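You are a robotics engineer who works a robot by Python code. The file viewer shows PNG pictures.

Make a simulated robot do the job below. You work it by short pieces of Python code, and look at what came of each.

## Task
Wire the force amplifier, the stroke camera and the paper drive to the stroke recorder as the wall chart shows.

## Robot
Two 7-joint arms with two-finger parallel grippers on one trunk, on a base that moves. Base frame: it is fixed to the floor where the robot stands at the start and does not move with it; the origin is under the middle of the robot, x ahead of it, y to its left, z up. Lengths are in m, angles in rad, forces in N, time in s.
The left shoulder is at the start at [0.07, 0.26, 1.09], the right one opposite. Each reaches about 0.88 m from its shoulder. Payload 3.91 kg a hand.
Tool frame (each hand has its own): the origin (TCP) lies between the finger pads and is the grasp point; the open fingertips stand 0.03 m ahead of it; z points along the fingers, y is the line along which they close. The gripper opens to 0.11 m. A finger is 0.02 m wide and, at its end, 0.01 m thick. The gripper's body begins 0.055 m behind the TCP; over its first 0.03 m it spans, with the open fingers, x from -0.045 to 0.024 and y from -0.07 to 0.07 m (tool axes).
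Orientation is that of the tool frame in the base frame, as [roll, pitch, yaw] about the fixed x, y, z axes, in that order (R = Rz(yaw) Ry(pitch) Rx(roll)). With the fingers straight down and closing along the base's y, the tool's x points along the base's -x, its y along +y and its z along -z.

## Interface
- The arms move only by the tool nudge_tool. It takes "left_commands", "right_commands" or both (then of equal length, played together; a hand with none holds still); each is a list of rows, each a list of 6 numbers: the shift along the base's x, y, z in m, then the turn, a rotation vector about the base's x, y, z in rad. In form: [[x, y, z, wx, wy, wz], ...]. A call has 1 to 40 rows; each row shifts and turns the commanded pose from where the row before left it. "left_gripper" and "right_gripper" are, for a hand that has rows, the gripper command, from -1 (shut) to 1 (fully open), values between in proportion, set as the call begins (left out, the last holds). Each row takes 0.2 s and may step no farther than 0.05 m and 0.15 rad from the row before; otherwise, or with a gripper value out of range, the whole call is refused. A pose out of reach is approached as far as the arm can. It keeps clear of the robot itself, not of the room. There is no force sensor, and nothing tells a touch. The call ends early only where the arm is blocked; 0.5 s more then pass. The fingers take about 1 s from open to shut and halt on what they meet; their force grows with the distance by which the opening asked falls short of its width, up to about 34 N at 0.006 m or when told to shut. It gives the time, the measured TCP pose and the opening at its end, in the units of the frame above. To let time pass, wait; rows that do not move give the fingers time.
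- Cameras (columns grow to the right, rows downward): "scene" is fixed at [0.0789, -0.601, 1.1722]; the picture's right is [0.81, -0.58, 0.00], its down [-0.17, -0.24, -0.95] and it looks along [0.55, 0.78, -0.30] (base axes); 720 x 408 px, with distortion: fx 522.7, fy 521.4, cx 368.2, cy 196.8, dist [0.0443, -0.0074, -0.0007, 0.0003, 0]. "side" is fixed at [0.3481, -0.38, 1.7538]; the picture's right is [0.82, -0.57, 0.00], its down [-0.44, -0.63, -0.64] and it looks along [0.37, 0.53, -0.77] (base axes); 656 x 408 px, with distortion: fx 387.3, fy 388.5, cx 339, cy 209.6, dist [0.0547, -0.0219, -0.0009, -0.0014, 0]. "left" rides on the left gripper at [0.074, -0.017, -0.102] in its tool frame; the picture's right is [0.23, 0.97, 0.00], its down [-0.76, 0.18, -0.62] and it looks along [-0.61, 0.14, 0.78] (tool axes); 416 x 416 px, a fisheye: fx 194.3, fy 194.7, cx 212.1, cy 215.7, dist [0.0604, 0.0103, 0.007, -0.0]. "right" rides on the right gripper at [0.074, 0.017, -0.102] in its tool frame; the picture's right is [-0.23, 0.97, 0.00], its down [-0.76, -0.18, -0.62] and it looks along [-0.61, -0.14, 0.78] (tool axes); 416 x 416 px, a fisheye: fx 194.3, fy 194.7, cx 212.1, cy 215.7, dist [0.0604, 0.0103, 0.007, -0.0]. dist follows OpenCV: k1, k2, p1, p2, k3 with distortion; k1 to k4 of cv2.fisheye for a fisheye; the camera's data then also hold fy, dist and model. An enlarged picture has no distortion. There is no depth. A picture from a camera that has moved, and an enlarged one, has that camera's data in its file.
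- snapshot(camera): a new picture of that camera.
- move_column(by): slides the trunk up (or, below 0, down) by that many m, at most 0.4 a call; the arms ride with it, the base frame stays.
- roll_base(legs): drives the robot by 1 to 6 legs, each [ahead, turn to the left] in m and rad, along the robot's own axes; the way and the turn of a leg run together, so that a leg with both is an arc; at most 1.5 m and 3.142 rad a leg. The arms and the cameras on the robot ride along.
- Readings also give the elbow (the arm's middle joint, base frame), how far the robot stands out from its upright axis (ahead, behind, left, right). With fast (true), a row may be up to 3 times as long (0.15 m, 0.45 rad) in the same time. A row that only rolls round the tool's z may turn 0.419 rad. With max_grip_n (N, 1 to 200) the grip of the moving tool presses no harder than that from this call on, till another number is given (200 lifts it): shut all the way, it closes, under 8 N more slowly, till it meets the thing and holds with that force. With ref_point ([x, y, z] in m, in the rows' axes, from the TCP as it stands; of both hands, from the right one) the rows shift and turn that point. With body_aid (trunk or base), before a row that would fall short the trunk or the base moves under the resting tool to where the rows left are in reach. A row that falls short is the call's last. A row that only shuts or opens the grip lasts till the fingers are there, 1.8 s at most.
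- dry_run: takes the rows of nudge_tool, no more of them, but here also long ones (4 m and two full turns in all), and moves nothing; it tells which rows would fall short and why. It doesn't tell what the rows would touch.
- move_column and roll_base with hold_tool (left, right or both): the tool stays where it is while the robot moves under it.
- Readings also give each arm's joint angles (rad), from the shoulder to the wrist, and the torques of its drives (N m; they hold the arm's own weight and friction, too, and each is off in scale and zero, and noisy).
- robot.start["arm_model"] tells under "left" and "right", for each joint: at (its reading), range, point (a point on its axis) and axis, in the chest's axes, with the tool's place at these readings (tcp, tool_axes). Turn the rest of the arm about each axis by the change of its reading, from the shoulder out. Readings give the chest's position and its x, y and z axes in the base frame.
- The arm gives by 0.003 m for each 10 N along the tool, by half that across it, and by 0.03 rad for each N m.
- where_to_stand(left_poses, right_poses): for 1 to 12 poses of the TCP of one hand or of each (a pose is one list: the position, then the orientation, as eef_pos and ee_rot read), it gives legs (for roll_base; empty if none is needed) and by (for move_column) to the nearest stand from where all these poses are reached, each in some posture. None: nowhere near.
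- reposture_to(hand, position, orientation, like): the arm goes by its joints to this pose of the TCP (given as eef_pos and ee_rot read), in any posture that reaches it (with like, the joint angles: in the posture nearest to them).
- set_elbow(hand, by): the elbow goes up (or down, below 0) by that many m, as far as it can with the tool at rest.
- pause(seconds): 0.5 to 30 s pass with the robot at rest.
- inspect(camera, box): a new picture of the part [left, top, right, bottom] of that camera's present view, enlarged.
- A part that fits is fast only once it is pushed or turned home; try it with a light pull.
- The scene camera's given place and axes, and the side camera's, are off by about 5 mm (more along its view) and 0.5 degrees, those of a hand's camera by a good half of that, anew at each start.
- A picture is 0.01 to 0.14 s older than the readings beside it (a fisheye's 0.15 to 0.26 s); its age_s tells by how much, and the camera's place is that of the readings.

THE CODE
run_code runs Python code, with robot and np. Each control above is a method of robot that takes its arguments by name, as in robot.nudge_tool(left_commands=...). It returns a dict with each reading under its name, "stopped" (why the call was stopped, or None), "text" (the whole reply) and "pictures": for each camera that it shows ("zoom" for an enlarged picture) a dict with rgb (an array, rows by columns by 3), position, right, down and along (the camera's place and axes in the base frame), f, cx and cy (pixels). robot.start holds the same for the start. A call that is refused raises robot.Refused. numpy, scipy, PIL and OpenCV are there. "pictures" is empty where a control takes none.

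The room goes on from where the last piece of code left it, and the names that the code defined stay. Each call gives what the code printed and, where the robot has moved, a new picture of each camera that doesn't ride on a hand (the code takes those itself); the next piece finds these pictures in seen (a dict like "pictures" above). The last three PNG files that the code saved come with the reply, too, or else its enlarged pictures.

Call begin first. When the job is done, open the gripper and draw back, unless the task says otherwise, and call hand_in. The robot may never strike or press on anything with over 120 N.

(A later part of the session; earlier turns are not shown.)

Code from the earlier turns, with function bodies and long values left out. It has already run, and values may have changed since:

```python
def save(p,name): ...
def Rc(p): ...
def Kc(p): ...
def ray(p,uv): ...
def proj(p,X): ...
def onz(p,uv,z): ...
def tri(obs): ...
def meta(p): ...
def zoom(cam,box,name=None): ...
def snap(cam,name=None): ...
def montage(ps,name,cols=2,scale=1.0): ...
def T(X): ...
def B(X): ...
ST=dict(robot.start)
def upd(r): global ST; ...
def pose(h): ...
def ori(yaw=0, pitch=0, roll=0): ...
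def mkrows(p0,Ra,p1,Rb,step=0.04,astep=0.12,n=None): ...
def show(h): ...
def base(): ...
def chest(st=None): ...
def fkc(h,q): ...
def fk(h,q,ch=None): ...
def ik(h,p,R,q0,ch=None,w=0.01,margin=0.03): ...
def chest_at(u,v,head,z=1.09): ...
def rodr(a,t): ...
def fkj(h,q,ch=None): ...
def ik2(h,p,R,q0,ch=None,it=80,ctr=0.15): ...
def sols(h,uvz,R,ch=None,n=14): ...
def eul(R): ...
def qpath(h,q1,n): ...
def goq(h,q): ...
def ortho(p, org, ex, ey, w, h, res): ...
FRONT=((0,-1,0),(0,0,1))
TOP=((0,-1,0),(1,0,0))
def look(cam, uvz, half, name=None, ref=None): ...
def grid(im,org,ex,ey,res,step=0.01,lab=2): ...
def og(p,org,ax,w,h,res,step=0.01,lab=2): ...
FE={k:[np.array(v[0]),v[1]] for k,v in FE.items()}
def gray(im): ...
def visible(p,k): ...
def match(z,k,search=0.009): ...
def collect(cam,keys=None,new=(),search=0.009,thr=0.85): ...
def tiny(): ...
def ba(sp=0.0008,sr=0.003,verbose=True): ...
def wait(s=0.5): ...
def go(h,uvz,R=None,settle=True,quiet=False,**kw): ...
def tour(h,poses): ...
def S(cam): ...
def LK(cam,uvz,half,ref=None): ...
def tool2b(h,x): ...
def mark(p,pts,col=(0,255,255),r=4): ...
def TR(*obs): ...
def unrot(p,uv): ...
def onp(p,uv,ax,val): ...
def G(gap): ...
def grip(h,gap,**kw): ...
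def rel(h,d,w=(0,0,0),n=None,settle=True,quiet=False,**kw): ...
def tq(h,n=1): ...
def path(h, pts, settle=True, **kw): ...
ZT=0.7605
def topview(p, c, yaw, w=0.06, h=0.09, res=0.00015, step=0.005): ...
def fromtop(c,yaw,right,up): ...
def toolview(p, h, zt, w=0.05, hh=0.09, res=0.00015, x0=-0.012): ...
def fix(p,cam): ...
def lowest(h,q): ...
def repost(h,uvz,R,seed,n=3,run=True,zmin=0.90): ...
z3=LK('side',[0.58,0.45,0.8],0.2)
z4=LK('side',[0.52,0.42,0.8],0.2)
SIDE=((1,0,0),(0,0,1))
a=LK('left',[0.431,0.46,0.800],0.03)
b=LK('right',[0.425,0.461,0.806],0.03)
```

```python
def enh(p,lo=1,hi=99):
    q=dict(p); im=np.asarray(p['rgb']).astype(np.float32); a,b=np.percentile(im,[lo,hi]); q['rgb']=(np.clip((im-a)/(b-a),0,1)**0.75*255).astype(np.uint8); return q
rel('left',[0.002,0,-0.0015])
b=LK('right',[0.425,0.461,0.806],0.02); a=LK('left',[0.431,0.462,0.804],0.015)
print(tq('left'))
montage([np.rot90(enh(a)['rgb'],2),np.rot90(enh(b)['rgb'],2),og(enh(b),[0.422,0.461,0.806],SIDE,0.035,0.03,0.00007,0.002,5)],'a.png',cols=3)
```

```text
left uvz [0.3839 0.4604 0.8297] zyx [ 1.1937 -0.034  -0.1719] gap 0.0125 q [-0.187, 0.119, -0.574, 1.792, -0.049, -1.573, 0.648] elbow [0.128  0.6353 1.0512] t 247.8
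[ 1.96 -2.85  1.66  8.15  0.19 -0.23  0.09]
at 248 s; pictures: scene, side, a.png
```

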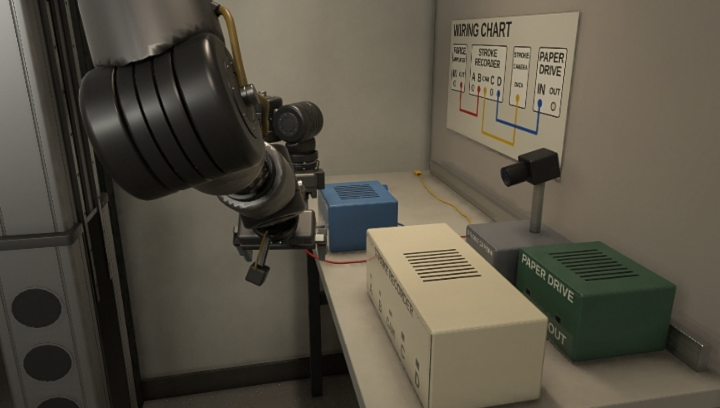

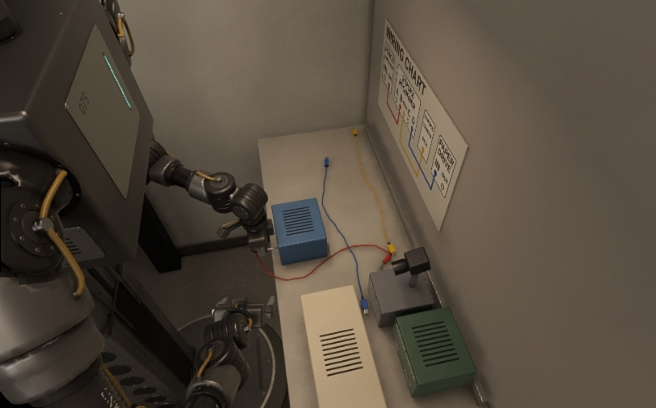

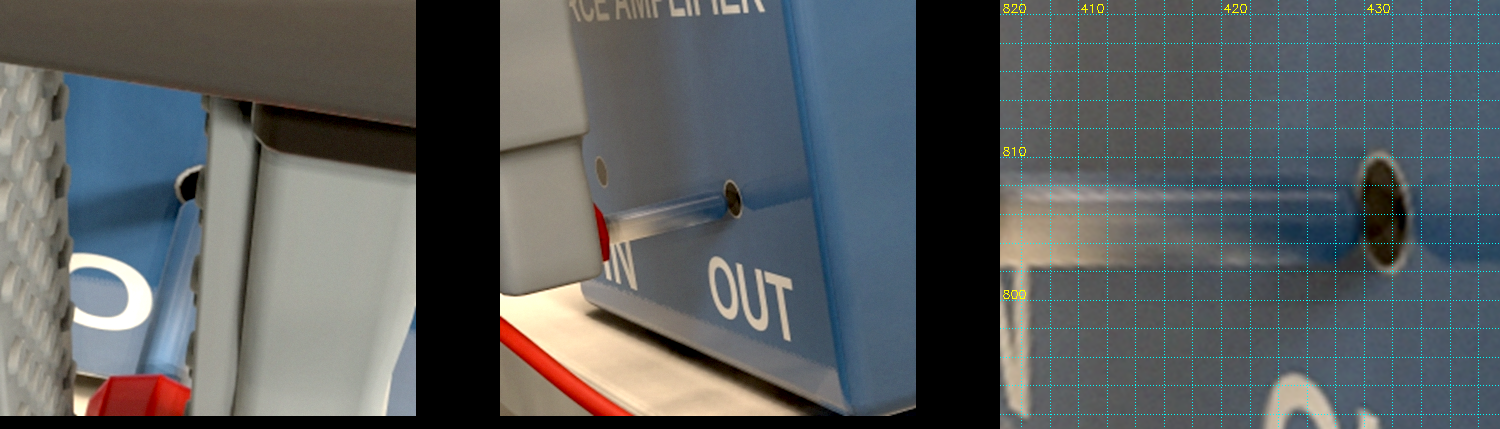

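```python
def force(h,t0,pt=(0,0,0.025)):
    q=ST[h+'_joint angles']; P,R,pts,J=fkj(h,q); r=R@np.array(pt)
    Jv=J[:3]+np.cross(J[3:].T,r).T; w=1/np.array([.35,.35,.3,.25,.08,.08,.06])
    F=np.linalg.lstsq(Jv.T*w[:,None],(tq(h)-t0)*w,rcond=None)[0]; return T(F)   # force the hand puts on the world
def push(h,step,n,t0,fmax=15,yaw=0):
    d=np.array([np.cos(np.radians(yaw)),np.sin(np.radians(yaw)),0])
    for i in range(n):
        r=rel(h,d*step,n=2,quiet=True); F=force(h,t0); print('  ',(T(pose(h)[0])*1000).round(1),'F',F.round(1))
        if abs(F@d)>fmax or r.get('stopped'): break
t0=tq('left')
rel('left',[0,0,0.0003],quiet=True)
push('left',0.003,4,t0,10,1.2)
b=LK('right',[0.425,0.461,0.806],0.02); a=LK('left',[0.431,0.462,0.804],0.02)
montage([np.rot90(enh(a)['rgb'],2),np.rot90(enh(b)['rgb'],2),og(enh(b),[0.422,0.461,0.806],SIDE,0.035,0.03,0.00007,0.002,5)],'a.png',cols=3)
```

```text
[387.4 461.2 829.7] F [-0.5 -0.3  1.6]
   [390.7 461.  829.2] F [0.8 1.9 0.8]
   [394.7 461.8 828.1] F [0.4 0.9 0.5]
   [396.7 461.7 829. ] F [1.4 1.5 1.9]
at 254 s; pictures: scene, side, a.png
```

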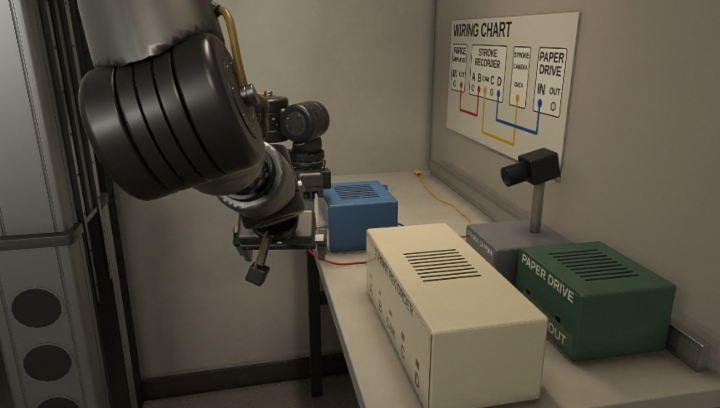

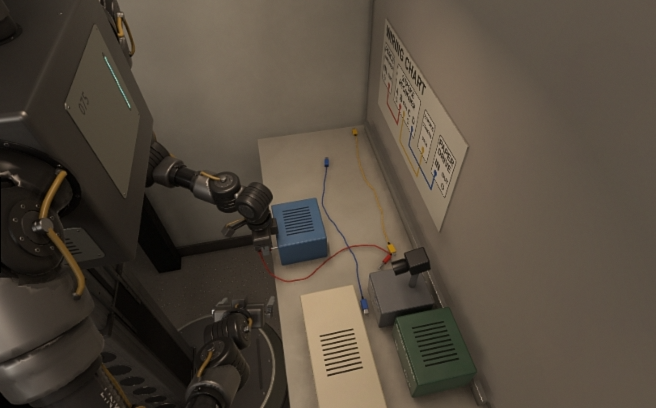

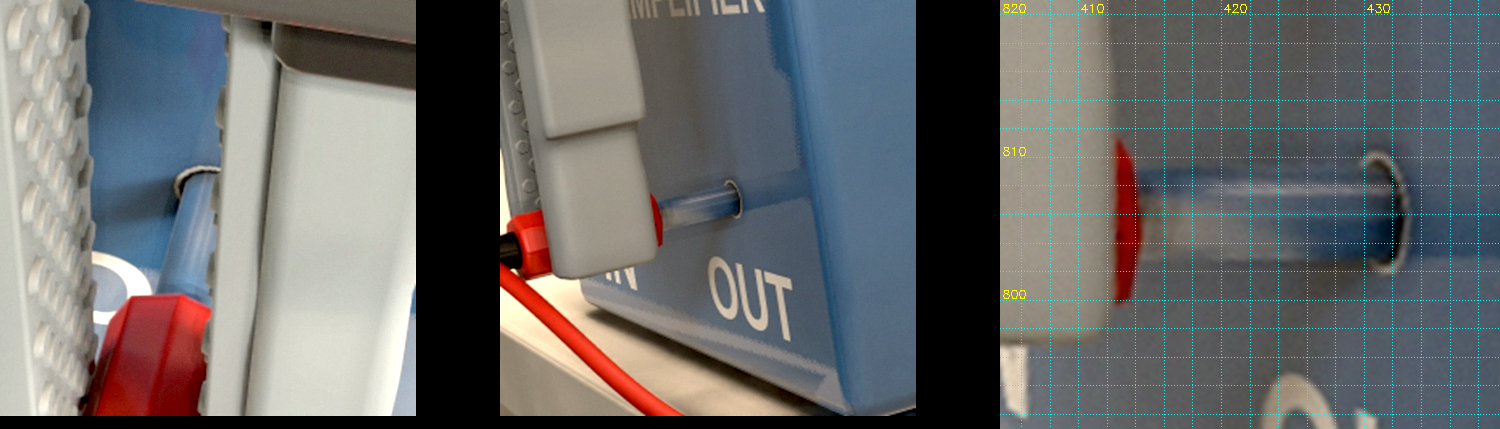

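```python
push('left',0.003,4,t0,10,1.2)
push('left',0.0015,5,t0,12,1.2)
b=LK('right',[0.425,0.461,0.806],0.02); a=LK('left',[0.431,0.462,0.804],0.02)
montage([np.rot90(enh(a)['rgb'],2),np.rot90(enh(b)['rgb'],2),og(enh(b),[0.422,0.461,0.806],SIDE,0.035,0.03,0.00007,0.002,5)],'a.png',cols=3)
```

```text
[397.9 460.9 828.5] F [3.9 1.5 0.7]
   [401.9 460.5 828.7] F [3.1 0.6 1.9]
   [404.4 461.3 828.3] F [5.1 1.2 2.7]
   [405.5 460.2 830.2] F [7.5 0.  2.3]
   [405.8 461.1 828.4] F [10.  -0.5  1.9]
   [409.  462.3 827.4] F [8.1 0.  3.2]
   [411.2 461.4 830.1] F [ 8.3 -0.2  2. ]
   [411.3 461.2 829.6] F [ 8.3 -0.1  2. ]
   [411.7 460.  829.1] F [8.9 1.4 2.1]
at 266 s; pictures: scene, side, a.png
```

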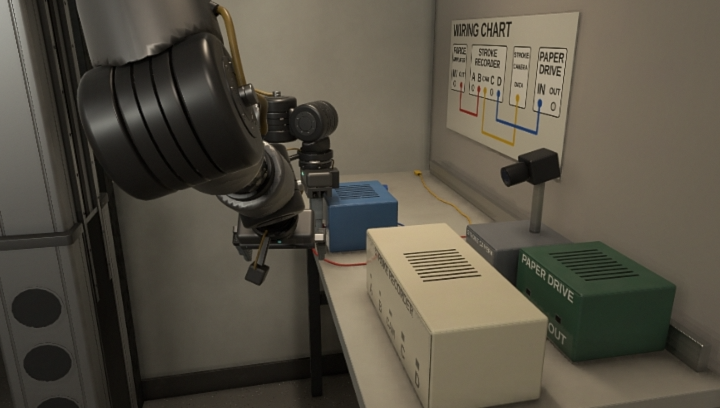

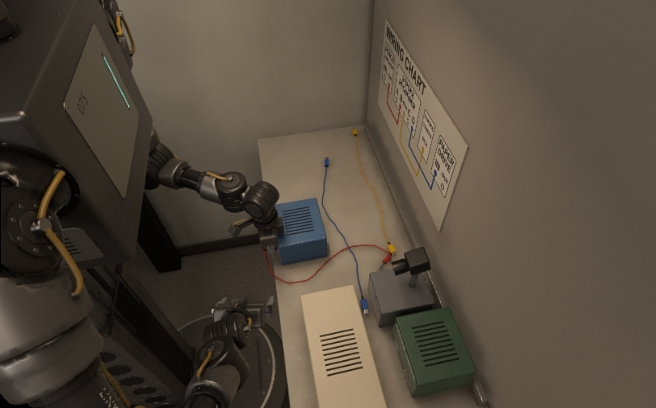

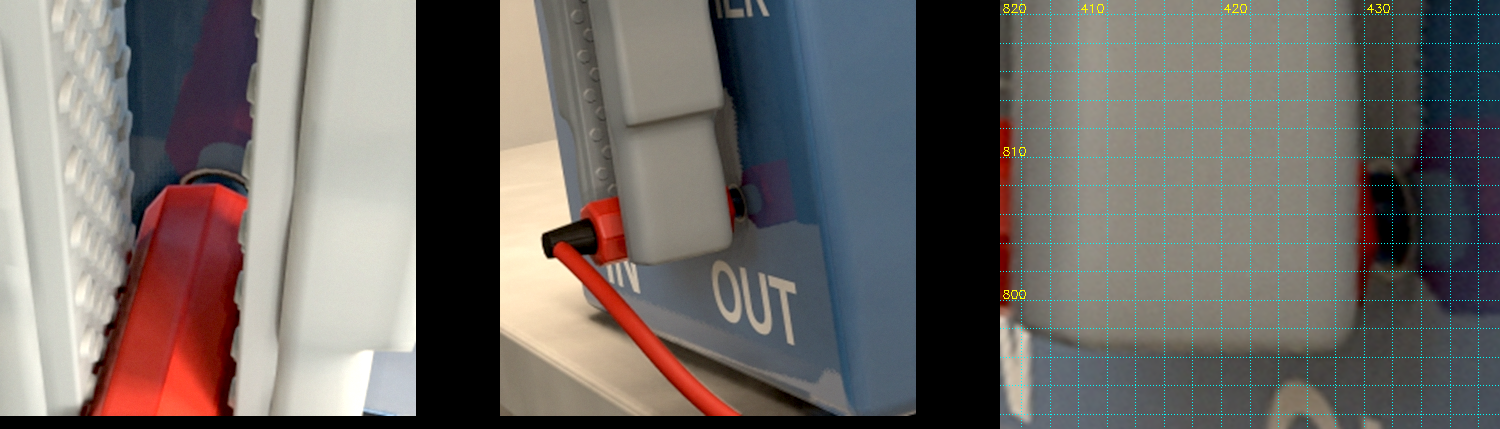

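```python
push('left',0.001,8,t0,16,1.2)
b=LK('right',[0.425,0.461,0.806],0.02); a=LK('left',[0.431,0.462,0.804],0.02)
montage([np.rot90(enh(a)['rgb'],2),np.rot90(enh(b)['rgb'],2),og(enh(b),[0.422,0.461,0.806],SIDE,0.035,0.03,0.00007,0.002,5)],'a.png',cols=3)
def moved(cam,keys):
    p=S(cam)
    for k in keys:
        X,sc=match(LK(cam,FE[k][0],0.03,p),k,0.005)
        print(k,None if X is None else ((X-FE[k][0])*1000).round(1),round(sc,2),end='; ')
    print()
moved('side',['a1','a2','a3','a4'])
```

```text
[413.5 462.  829. ] F [8.7 0.5 1.3]
   [413.7 460.  829.2] F [8.8 1.1 1.4]
   [415.4 460.6 828.7] F [9.  0.9 1.3]
   [415.3 461.3 828.6] F [9.5 0.4 2. ]
   [415.3 461.3 828.6] F [11.3  0.4  0.9]
   [415.3 461.3 828.7] F [13.   0.2  1.2]
   [415.3 461.4 828.7] F [14.5  1.3  1.6]
   [415.4 461.3 828.7] F [16.9  1.1  2. ]
a1 [3. 0. 0.] 0.85; a2 [-0.   0.1  0. ] 0.99; a3 None 0; a4 [0.1 0.1 0. ] 0.99;
at 275 s; pictures: scene, side, a.png
```

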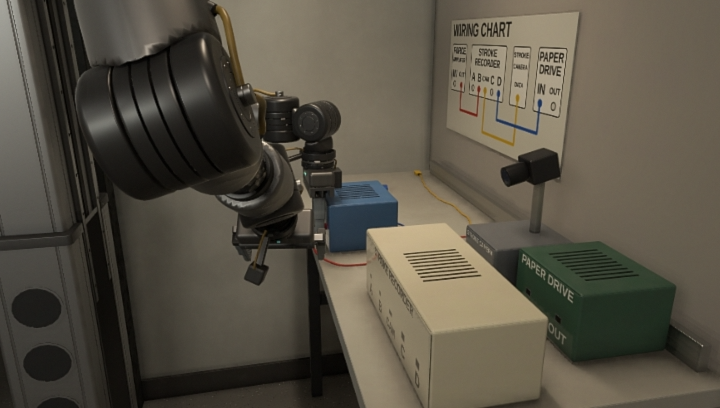

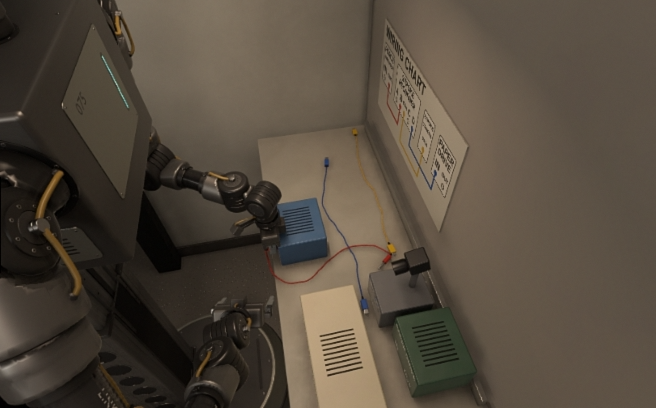

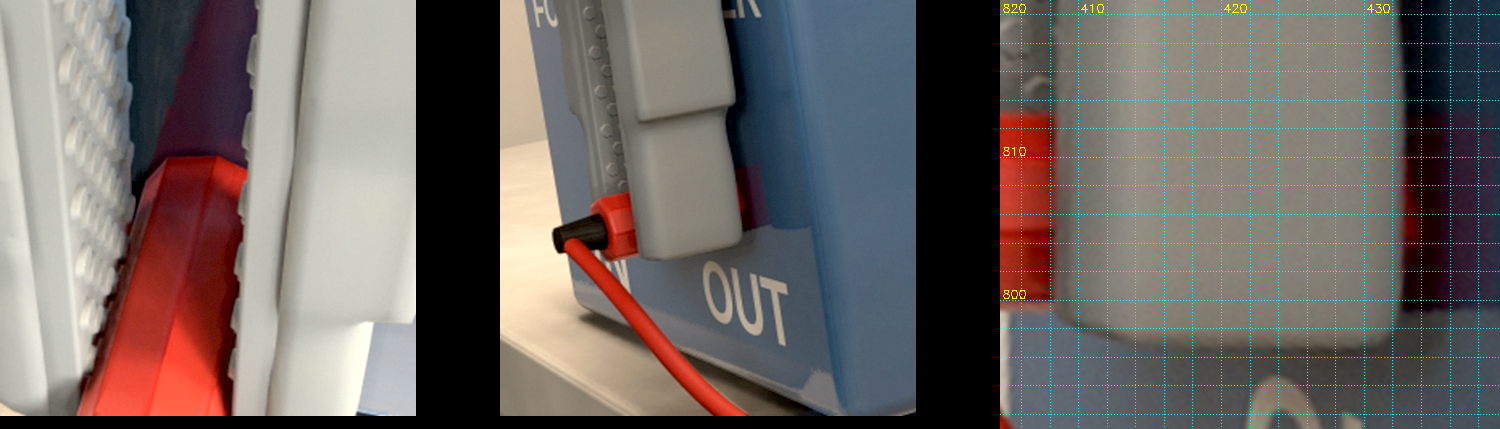

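```python
push('left',-0.002,4,t0,99,1.2)
push('left',-0.001,3,t0,99,1.2)
b0=LK('right',[0.425,0.461,0.806],0.02)
push('left',0.002,4,t0,10,1.2)
push('left',-0.002,2,t0,99,1.2)
grip('left',0.03)
rel('left',[0,0,0.05],n=4)
b=LK('right',[0.415,0.461,0.806],0.03)
montage([np.rot90(enh(b0)['rgb'],2),np.rot90(enh(b)['rgb'],2)],'a.png',cols=2)
```

```text
[415.4 461.3 828.7] F [13.4 -0.1  0.9]
   [415.3 461.4 828.6] F [9.8 1.5 2.7]
   [415.3 461.3 828.5] F [8.1 1.6 1.1]
   [415.2 461.3 828.4] F [0.9 0.3 2. ]
   [415.1 461.4 828.4] F [0.4 0.4 1.8]
   [415.1 461.4 828.4] F [-3.8  0.5  5.6]
   [415.1 461.5 828.3] F [-5.6  1.   4.3]
   [415.1 461.4 828.4] F [-2.2  0.2  5.3]
   [415.2 461.3 828.5] F [ 4.3 -0.9  3.1]
   [415.3 461.4 828.6] F [ 6.2 -0.5  3.7]
   [415.3 461.4 828.7] F [10.5 -0.4  2.4]
   [415.3 461.4 828.6] F [7.5 0.8 3.1]
   [415.3 461.3 828.5] F [5.6 1.2 3.2]
left gap 0.0295
left uvz [0.4171 0.462  0.8791] zyx [ 1.0788 -0.2631  0.0573] gap 0.0295 q [-0.147, 0.051, -0.476, 1.897, -0.112, -1.744, 0.602] elbow [0.145  0.6108 1.0466] t 293.4
at 293 s; pictures: scene, side, a.png
```

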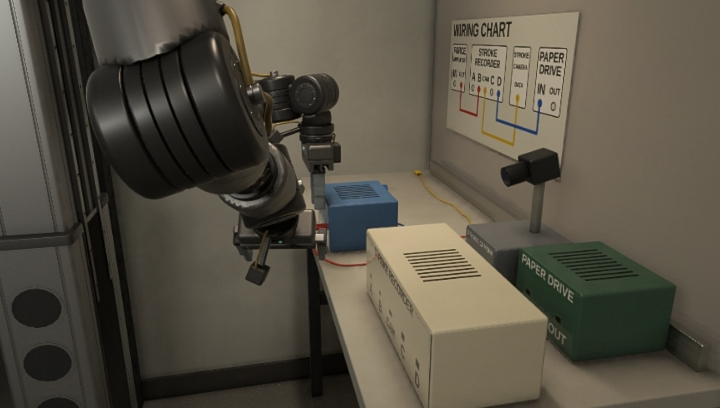

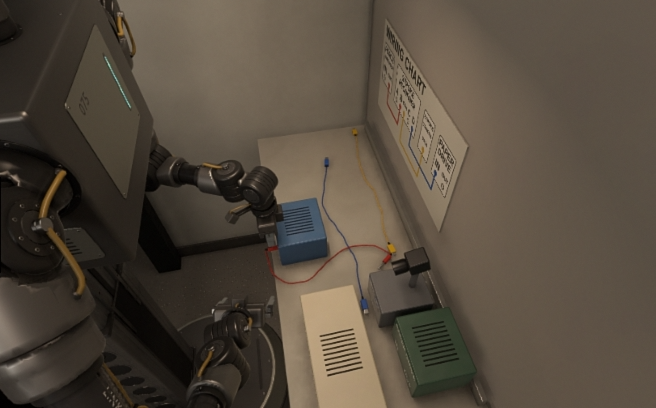

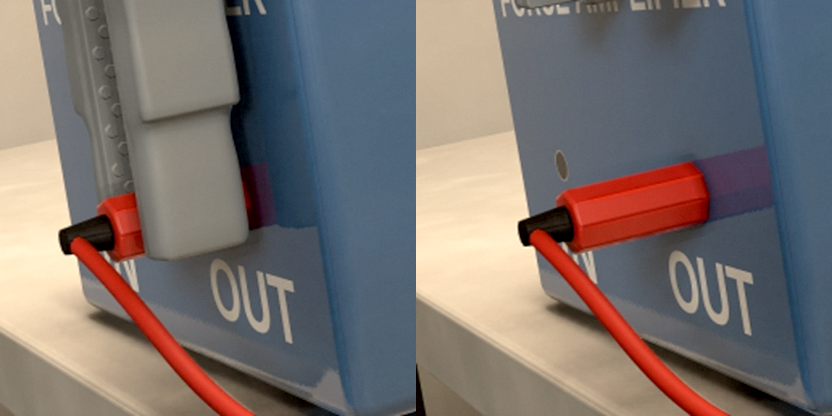

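```python
go('left',[0.42,0.47,0.92],ori(0,10))
go('left',[0.66,0.45,0.92],ori(-20,15))
pl=S('left'); z=LK('left',[0.70,0.38,ZT],0.12,pl); z2=LK('side',[0.68,0.38,ZT],0.1)
montage([og(z,[0.69,0.38,ZT+0.004],TOP,0.24,0.24,0.0004),z2],'a.png')
```

```text
left uvz [0.4196 0.4674 0.9202] zyx [0.2471 0.485  9.9125] gap 0.0295 q [-0.12, 0.197, -0.623, 2.073, -0.145, -1.728, 0.787] elbow [0.1503 0.6603 1.0515] t 294.9
left uvz [0.6629 0.4514 0.9199] zyx [-20.0863  -0.0883  14.725 ] gap 0.0295 q [0.332, -0.091, -0.243, 1.407, -0.262, -1.491, 0.166] elbow [0.326  0.5635 1.0779] t 297.6
at 298 s; pictures: scene, side, a.png
```

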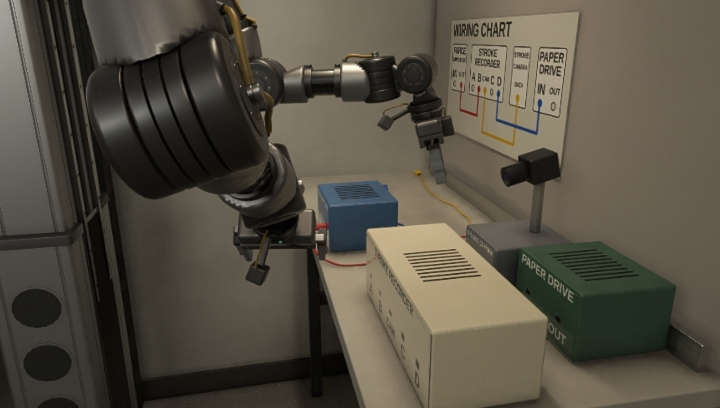

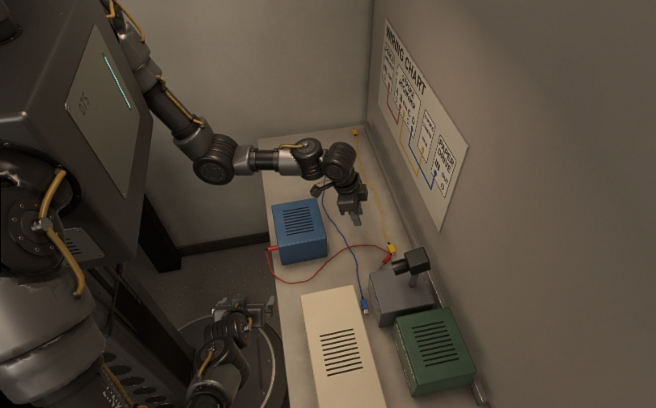

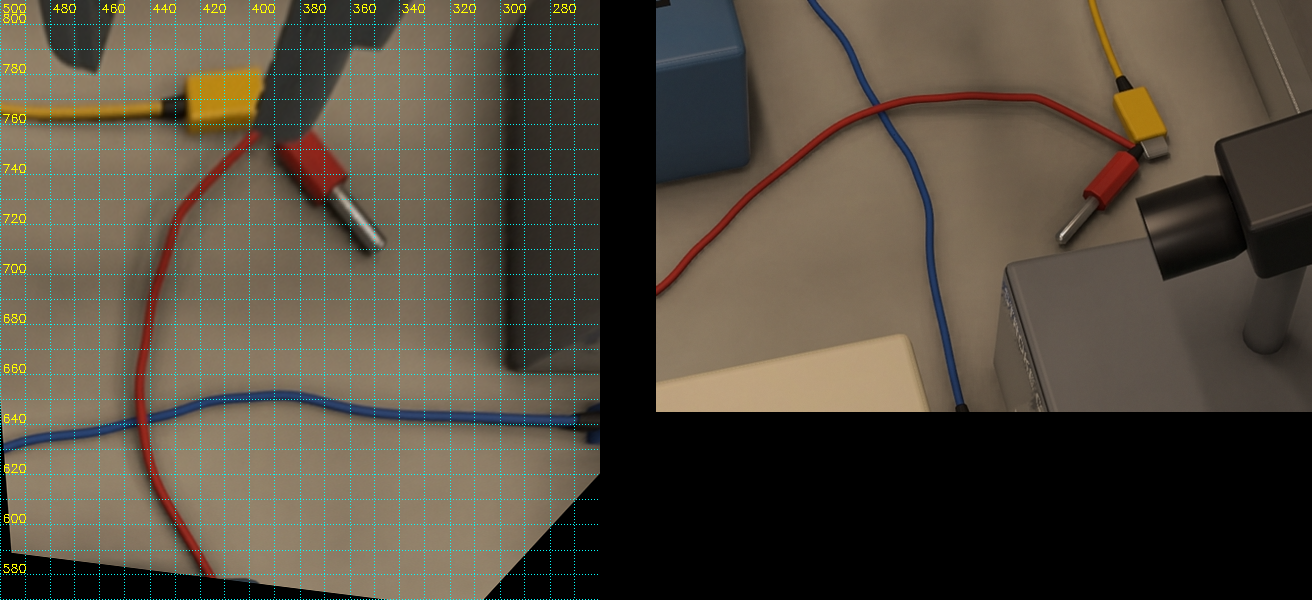

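```python
go('right',[0.36,0.10,0.96],ori(80,45))
go('left',[0.688,0.437,0.87],ori(-12,0),grip=G(0.026))
r=upd(robot.move_column(by=-0.05,hold_tool='left')); wait(); base()
go('left',[0.688,0.437,0.80],ori(-12,0),step=0.02)
z=LK('left',[0.688,0.437,ZT],0.04); z2=LK('side',[0.688,0.437,ZT+0.01],0.06)
montage([z,z2],'a.png')
```

```text
right uvz [0.3611 0.1011 0.9582] zyx [80.2854  0.1873 44.6337] gap 0.1101 q [0.325, 1.211, -1.33, 2.149, -0.333, -0.138, 0.501] elbow [ 0.2388 -0.2598  1.2736] t 300.0
left uvz [0.6857 0.4369 0.8704] zyx [-11.9842   0.034    0.3438] gap 0.0256 q [0.571, -0.157, -0.274, 0.86, -0.145, -1.445, 0.241] elbow [0.3993 0.5396 1.1287] t 301.7
base uv [0.107  0.3462] head 0.4827586513586468 stands [0.634, 0.284, 0.325, 0.677] chest z 1.3754
left uvz [0.6882 0.4384 0.8018] zyx [-11.9821  -0.3777  -0.3438] gap 0.0256 q [0.613, -0.162, -0.269, 0.73, -0.161, -1.361, 0.251] elbow [0.4126 0.5389 1.0899] t 305.5
at 306 s; pictures: scene, side, a.png
```

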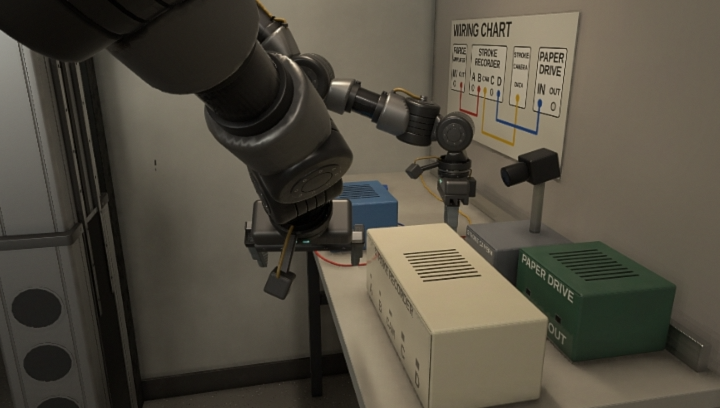

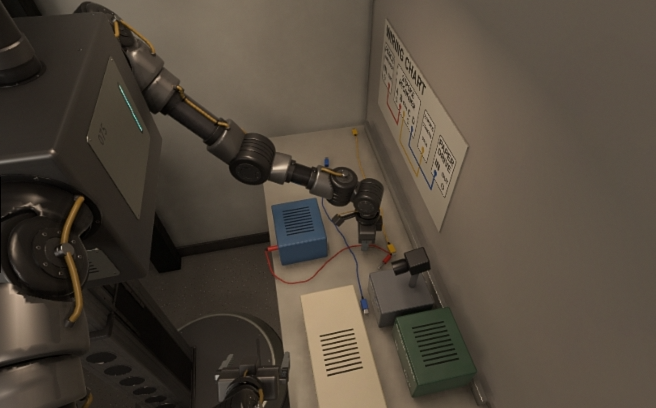

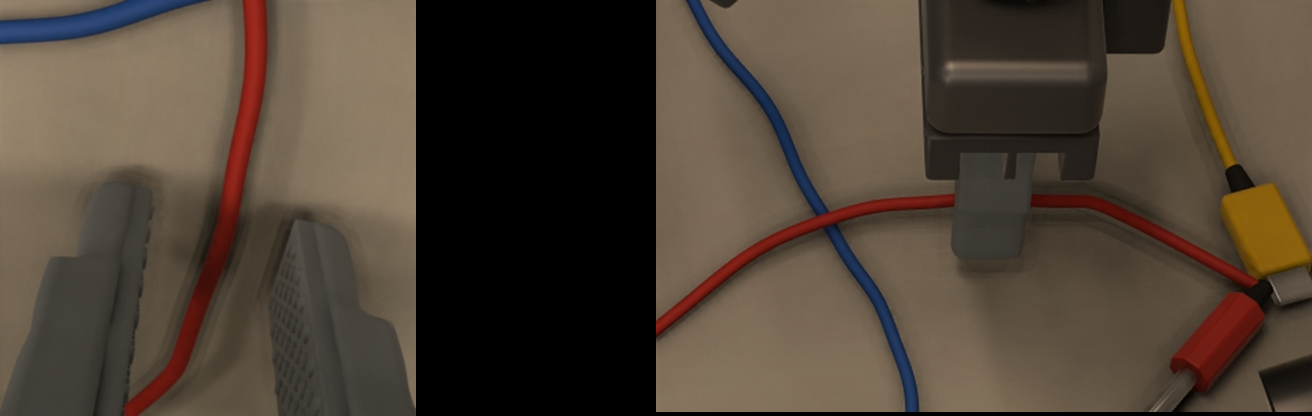

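```python
go('left',[0.688,0.437,0.792],ori(-12,0),step=0.02)
grip('left',0,max_grip_n=15)
go('left',[0.675,0.425,0.845],ori(-5,0),step=0.012)
go('left',[0.60,0.385,0.845],ori(10,0),step=0.012)
z2=LK('side',[0.64,0.38,ZT+0.01],0.13)
go('left',[0.545,0.37,0.84],ori(10,0),step=0.012)
z3=LK('side',[0.60,0.38,ZT+0.01],0.13)
montage([z2,z3],'a.png')
```

```text
left uvz [0.6885 0.4369 0.7934] zyx [-12.0412   0.1485   0.1719] gap 0.0256 q [0.623, -0.166, -0.29, 0.672, -0.143, -1.309, 0.253] elbow [0.413  0.5364 1.0909] t 306.7
left gap 0.0029
left uvz [0.6752 0.4249 0.846 ] zyx [-5.049  -0.435  -0.3438] gap 0.0029 q [0.531, -0.178, -0.283, 1.002, -0.103, -1.562, 0.34] elbow [0.3849 0.5313 1.0705] t 310.9
left uvz [0.6015 0.3845 0.8448] zyx [10.3067  0.435   0.4011] gap 0.0029 q [0.429, -0.182, -0.269, 1.154, -0.96, -1.641, 1.45] elbow [0.3555 0.5285 1.0505] t 314.6
Traceback (most recent call last):
  File "code64", line 7, in <module>
    go('left',[0.545,0.37,0.84],ori(10,0),step=0.012)
    ~~^^^^^^^^^^^^^^^^^^^^^^^^^^^^^^^^^^^^^^^^^^^^^^^
  File "code29", line 5, in go
    r=_go(h,uvz,R,quiet=True,**kw)
  File "code20", line 8, in go
    if 'every row' not in t: raise RuntimeError(t)
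                             ^^^^^^^^^^^^^^^^^^^^^
RuntimeError: left hand would fall short: row 3, 4, 5 (row 3: the arm would meet the robot's body; short by 0.01 m and 0.0 rad; another posture of the arm reaches the last pose; with body_aid the robot looks for a place from which the rows are in reach)
at 315 s; pictures: scene, side, 1052_zoom.png
```

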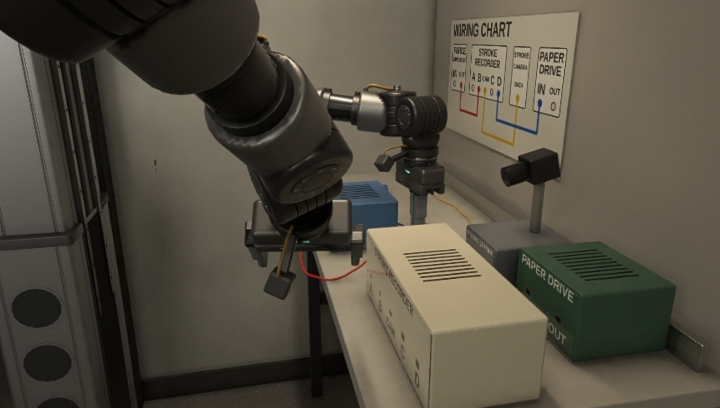

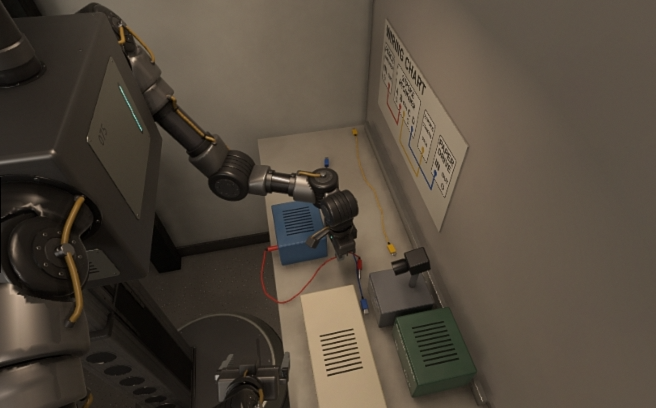

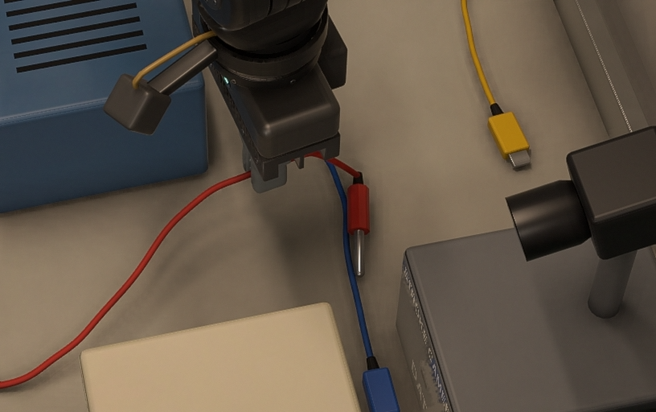

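```python
r=upd(robot.move_column(by=0.05,hold_tool='left')); wait(); base(); show('left')
go('left',[0.615,0.39,0.915],ori(0,10),step=0.012); wait(1.0)
z2=LK('side',[0.65,0.38,0.80],0.09); z=LK('left',[0.65,0.38,0.80],0.07); z3=LK('right',[0.65,0.38,0.81],0.08)
montage([z2,z,z3],'a.png',cols=3)
```

```text
base uv [0.107  0.3462] head 0.4827586513586468 stands [0.543, 0.284, 0.323, 0.677] chest z 1.423
left uvz [0.5991 0.3836 0.8435] zyx [10.1348  0.3777  0.4584] gap 0.0029 q [0.478, -0.108, -0.478, 0.986, -0.805, -1.407, 1.443] elbow [0.3719 0.552  1.1041] t 316.6
left uvz [0.6163 0.3915 0.9153] zyx [ 0.0935  0.2591 10.0269] gap 0.0029 q [0.419, -0.103, -0.384, 1.309, -0.993, -1.576, 1.384] elbow [0.3533 0.5548 1.0942] t 319.2
at 321 s; pictures: scene, side, a.png
```

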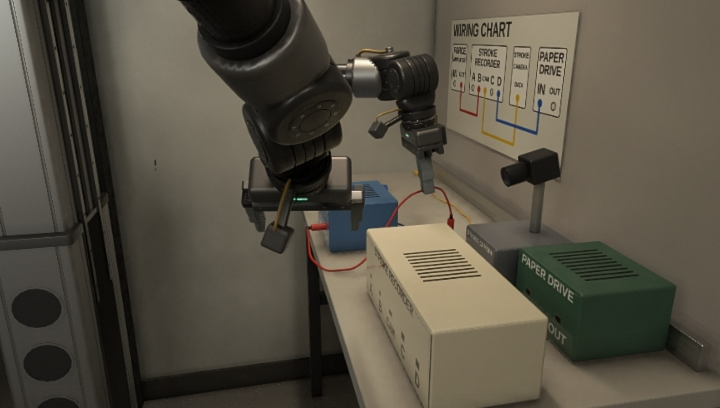

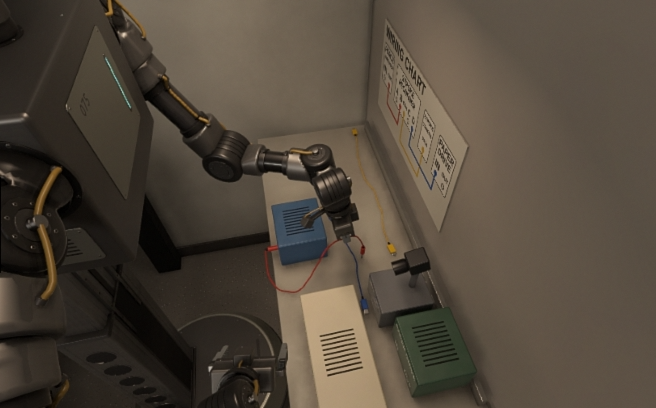

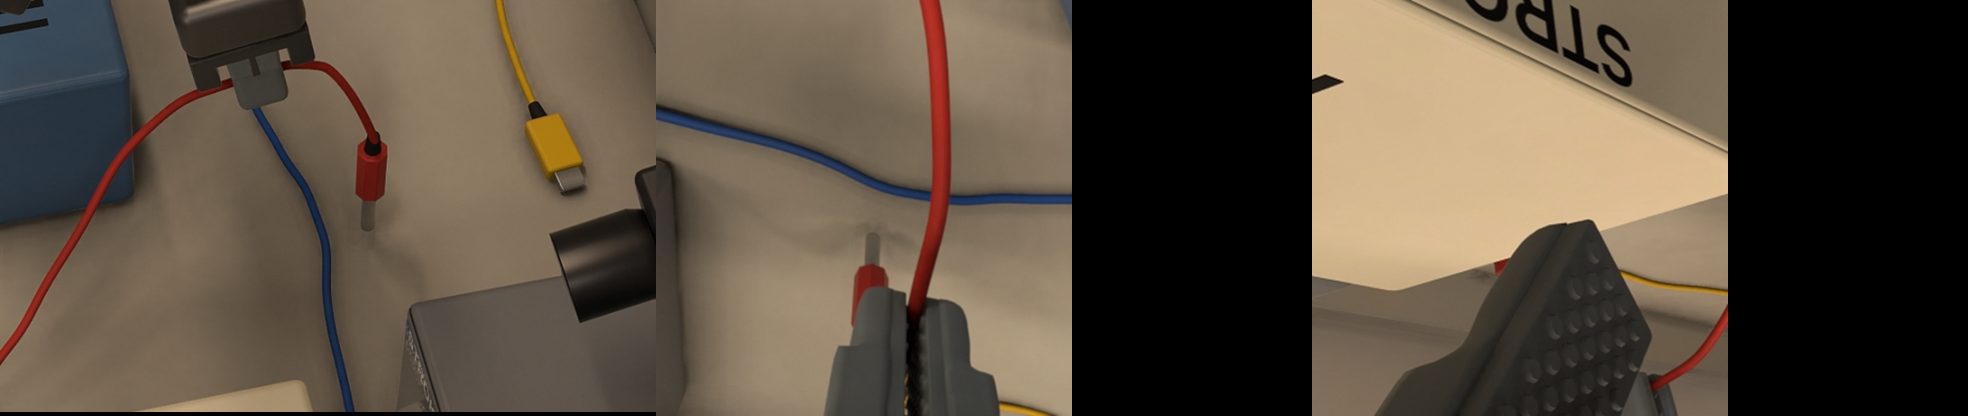

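```python
tip,res=TR((z2,(368,228)),(z,(217,236))); print(tip,res)
dz=tip[2]-0.003-ZT
rel('left',[0.661-tip[0],0.388-tip[1],0],n=4); wait(0.7)
th=np.radians(np.linspace(0,78,11)); vv=0.068*np.sin(th); zz=0.068*np.cos(th)
rows=[((0,0,-dz/2),(0,0,0)),((-0.002,0,-dz/2),(0,0,0))]+[((-a,-0.0008,b),(0,0,0)) for a,b in zip(np.diff(vv),np.diff(zz))]
path('left',rows)
z2=LK('side',[0.60,0.38,0.78],0.10); z=S('left')
montage([z2,z],'a.png')
```

```text
[0.6711 0.3827 0.7708] [0.4941 0.4941]
left uvz [0.6042 0.3957 0.9161] zyx [ 0.0935  0.2591 10.0269] gap 0.0029 q [0.38, -0.108, -0.354, 1.36, -1.014, -1.606, 1.377] elbow [0.337  0.5533 1.0882] t 324.4
left uvz [0.5372 0.3888 0.8527] zyx [ 0.0935  0.2591 10.0269] gap 0.0029 q [0.304, 0.037, -0.672, 1.403, -0.885, -1.433, 1.539] elbow [0.3095 0.5982 1.0707] t 328.7
at 329 s; pictures: scene, side, a.png
```

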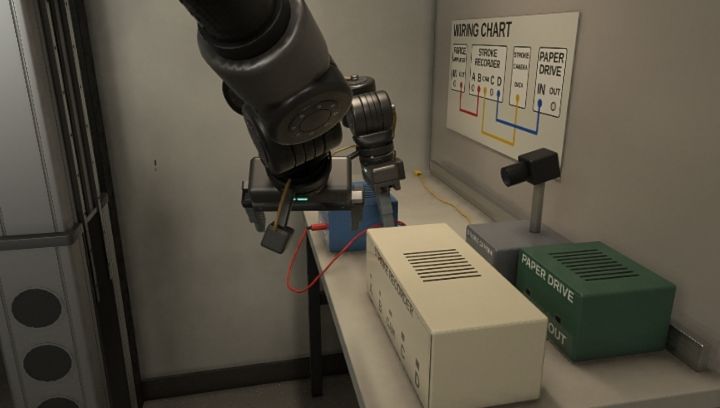

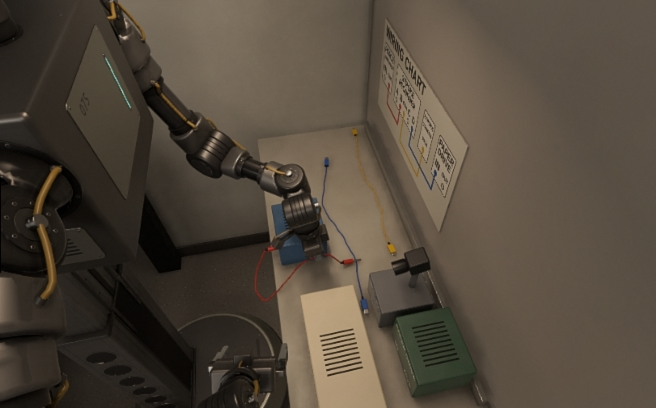

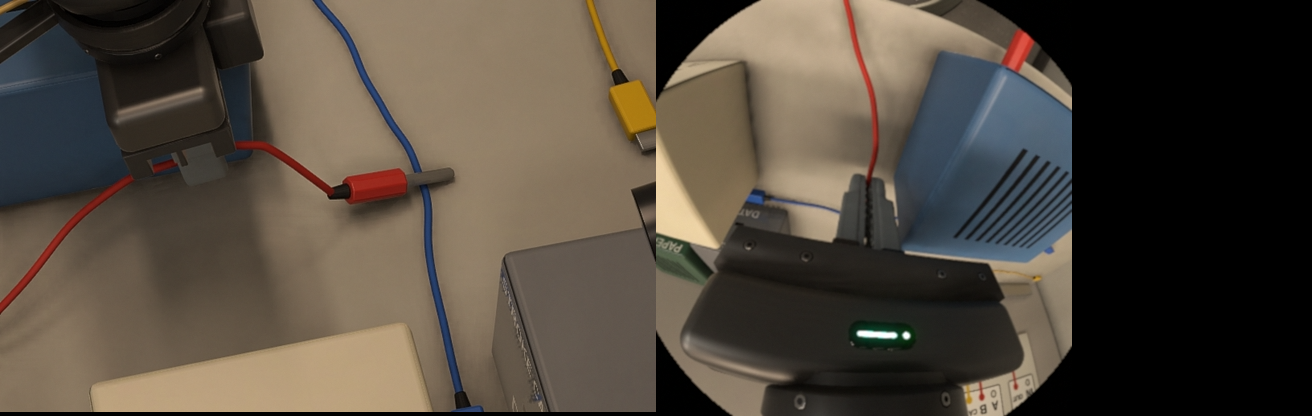

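```python
rel('left',[-0.02,-0.008,-0.025],n=5)
grip('left',0.02)
rel('left',[0,0,0.06],n=4)
go('left',[0.52,0.56,0.94],ori(-10,20))
z2=LK('side',[0.60,0.38,0.78],0.13); z=LK('left',[0.62,0.39,ZT],0.05)
montage([z2,og(z2,[0.62,0.39,ZT+0.007],TOP,0.1,0.12,0.0003)],'a.png')
ch=chest()
for uvz,R in [([0.62,0.39,0.792],ori(0,0)),([0.62,0.39,0.90],ori(0,10))]:
    for dz in [0,-0.04,-0.08]:
        print(uvz,dz,[(q.round(2),round(m,2)) for q,m in sols('right',uvz,R,(ch[0]+[0,0,dz],ch[1]),8)[:2]])
```

```text
left uvz [0.5172 0.3811 0.8287] zyx [ 0.0935  0.2591 10.0269] gap 0.0029 q [0.312, 0.075, -0.824, 1.374, -0.768, -1.354, 1.566] elbow [0.309  0.6113 1.0712] t 330.6
left gap 0.0199
left uvz [0.5168 0.3799 0.8894] zyx [ 0.0935  0.2591 10.0269] gap 0.0199 q [0.19, -0.058, -0.503, 1.56, -0.96, -1.627, 1.457] elbow [0.2706 0.5712 1.0595] t 333.7
left uvz [0.5213 0.5601 0.9403] zyx [-10.0861  -0.1399  19.5952] gap 0.0199 q [-0.117, -0.106, 0.07, 2.028, -0.375, -1.574, 0.096] elbow [0.1573 0.5676 1.0492] t 336.8
[0.62, 0.39, 0.792] 0 []
[0.62, 0.39, 0.792] -0.04 [(array([ 0.67, -0.29, -0.64,  0.52, -0.51, -1.17,  1.16]), np.float64(0.11)), (array([ 0.55, -0.34, -0.5 ,  0.65, -0.02, -1.28,  0.62]), np.float64(0.06))]
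[0.62, 0.39, 0.792] -0.08 [(array([ 0.65, -0.25, -0.59,  0.71, -0.76, -1.32,  1.37]), np.float64(0.15))]
[0.62, 0.39, 0.9] 0 [(array([ 0.45, -0.21, -0.68,  1.14, -0.17, -1.48,  0.88]), np.float64(0.19))]
[0.62, 0.39, 0.9] -0.04 [(array([ 0.44, -0.22, -0.69,  1.27,  0.03, -1.61,  0.69]), np.float64(0.18)), (array([ 0.49, -0.22, -0.55,  1.2 , -0.69, -1.59,  1.29]), np.float64(0.18))]
[0.62, 0.39, 0.9] -0.08 [(array([ 0.45, -0.24, -0.57,  1.36, -0.31, -1.73,  0.93]), np.float64(0.16))]
at 337 s; pictures: scene, side, a.png
```

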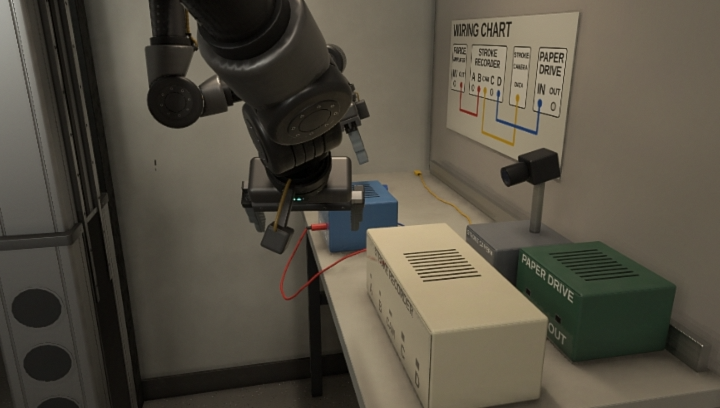

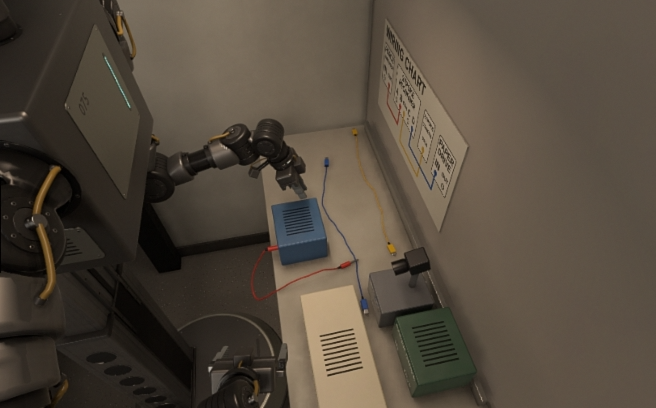

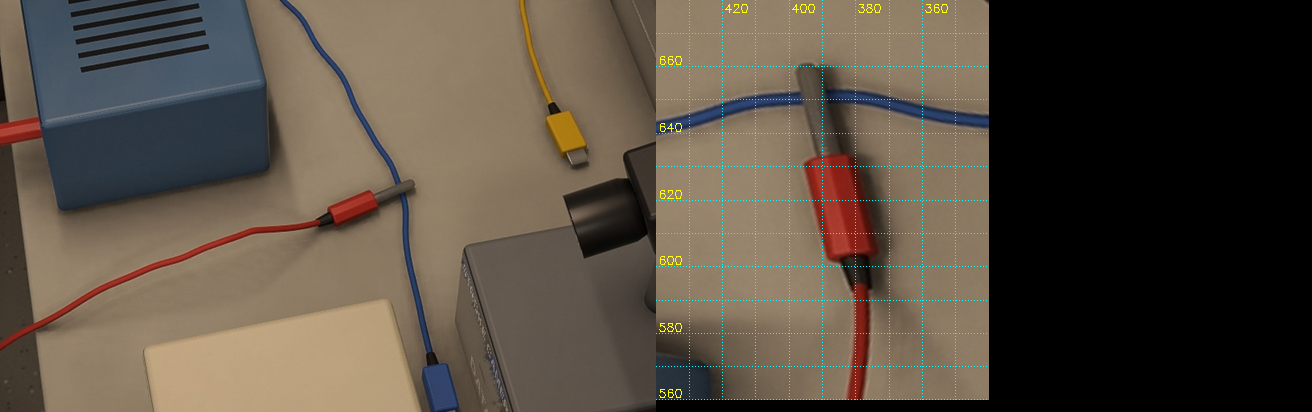

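```python
go('left',[0.52,0.70,0.96],ori(0,22))
go('right',[0.46,0.18,0.94],ori(45,20),grip=G(0.034))
go('right',[0.60,0.36,0.90],ori(14,5),dry=True)
go('right',[0.618,0.385,0.85],ori(14,0),dry=True)
```

```text
left uvz [0.518  0.6992 0.9603] zyx [-0.4117  0.1375 22.2308] gap 0.0199 q [-0.044, -0.122, 0.304, 2.063, 0.459, -1.62, -0.798] elbow [0.185  0.5673 1.0466] t 339.6
right uvz [0.4616 0.1806 0.9413] zyx [45.0114  0.2471 20.111 ] gap 0.0339 q [0.719, 0.698, -1.407, 2.108, -1.059, -0.887, 1.78] elbow [ 0.3854 -0.1308  1.1965] t 342.8
right [0.6, 0.36, 0.9] every row is in reach
right [0.618, 0.385, 0.85] every row is in reach
at 343 s; pictures: scene, side
```

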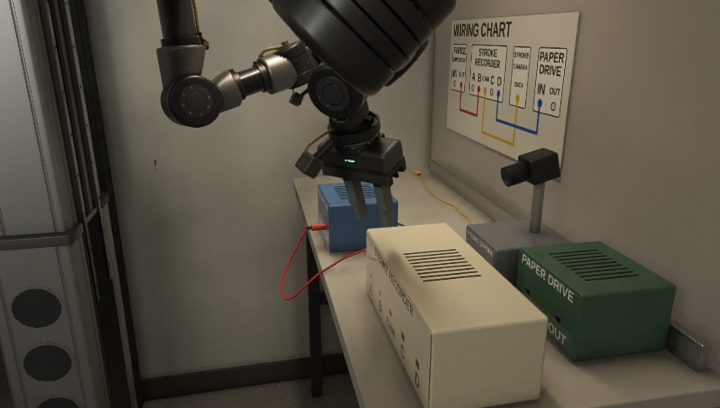

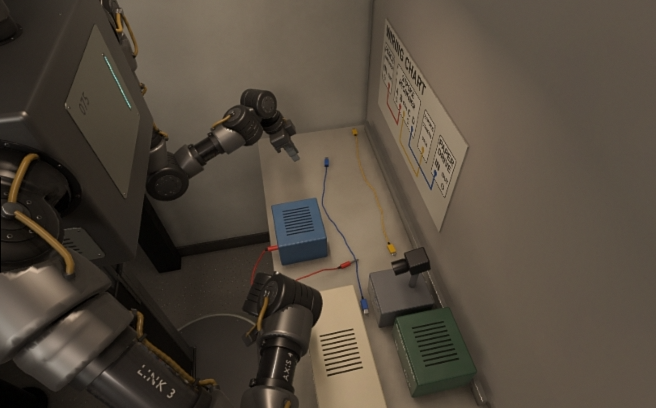

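```python
go('right',[0.60,0.36,0.915],ori(14,8))
go('right',[0.618,0.385,0.85],ori(14,0),step=0.02)
r=upd(robot.move_column(by=-0.06,hold_tool='right')); wait(); base()
go('right',[0.618,0.385,0.825],ori(14,0),step=0.02)
c=[0.618,0.3845,ZT+0.007]
z=LK('right',c,0.055)
montage([topview(z,c,14,h=0.1),S('right')],'a.png',cols=2)
go('right',[0.618,0.385,0.791],ori(14,0),dry=True)
```

```text
right uvz [0.5992 0.3603 0.9137] zyx [14.3923 -0.2606  8.0215] gap 0.0339 q [1.004, -0.03, -1.51, 1.121, -1.255, -0.642, 2.34] elbow [0.4957 0.1292 1.2272] t 345.8
right uvz [0.6173 0.3835 0.851 ] zyx [13.7999 -0.3777 -0.1719] gap 0.0339 q [0.761, -0.253, -0.792, 0.506, -0.86, -1.075, 1.312] elbow [0.4419 0.2039 1.1773] t 349.7
base uv [0.107  0.3462] head 0.4827586513586468 stands [0.578, 0.284, 0.409, 0.329] chest z 1.3659
right uvz [0.6179 0.3834 0.8246] zyx [13.856   0.0913 -0.    ] gap 0.0339 q [0.747, -0.225, -0.71, 0.658, -1.044, -1.192, 1.454] elbow [0.4382 0.192  1.1146] t 353.1
right [0.618, 0.385, 0.791] every row is in reach
at 353 s; pictures: scene, side, a.png
```

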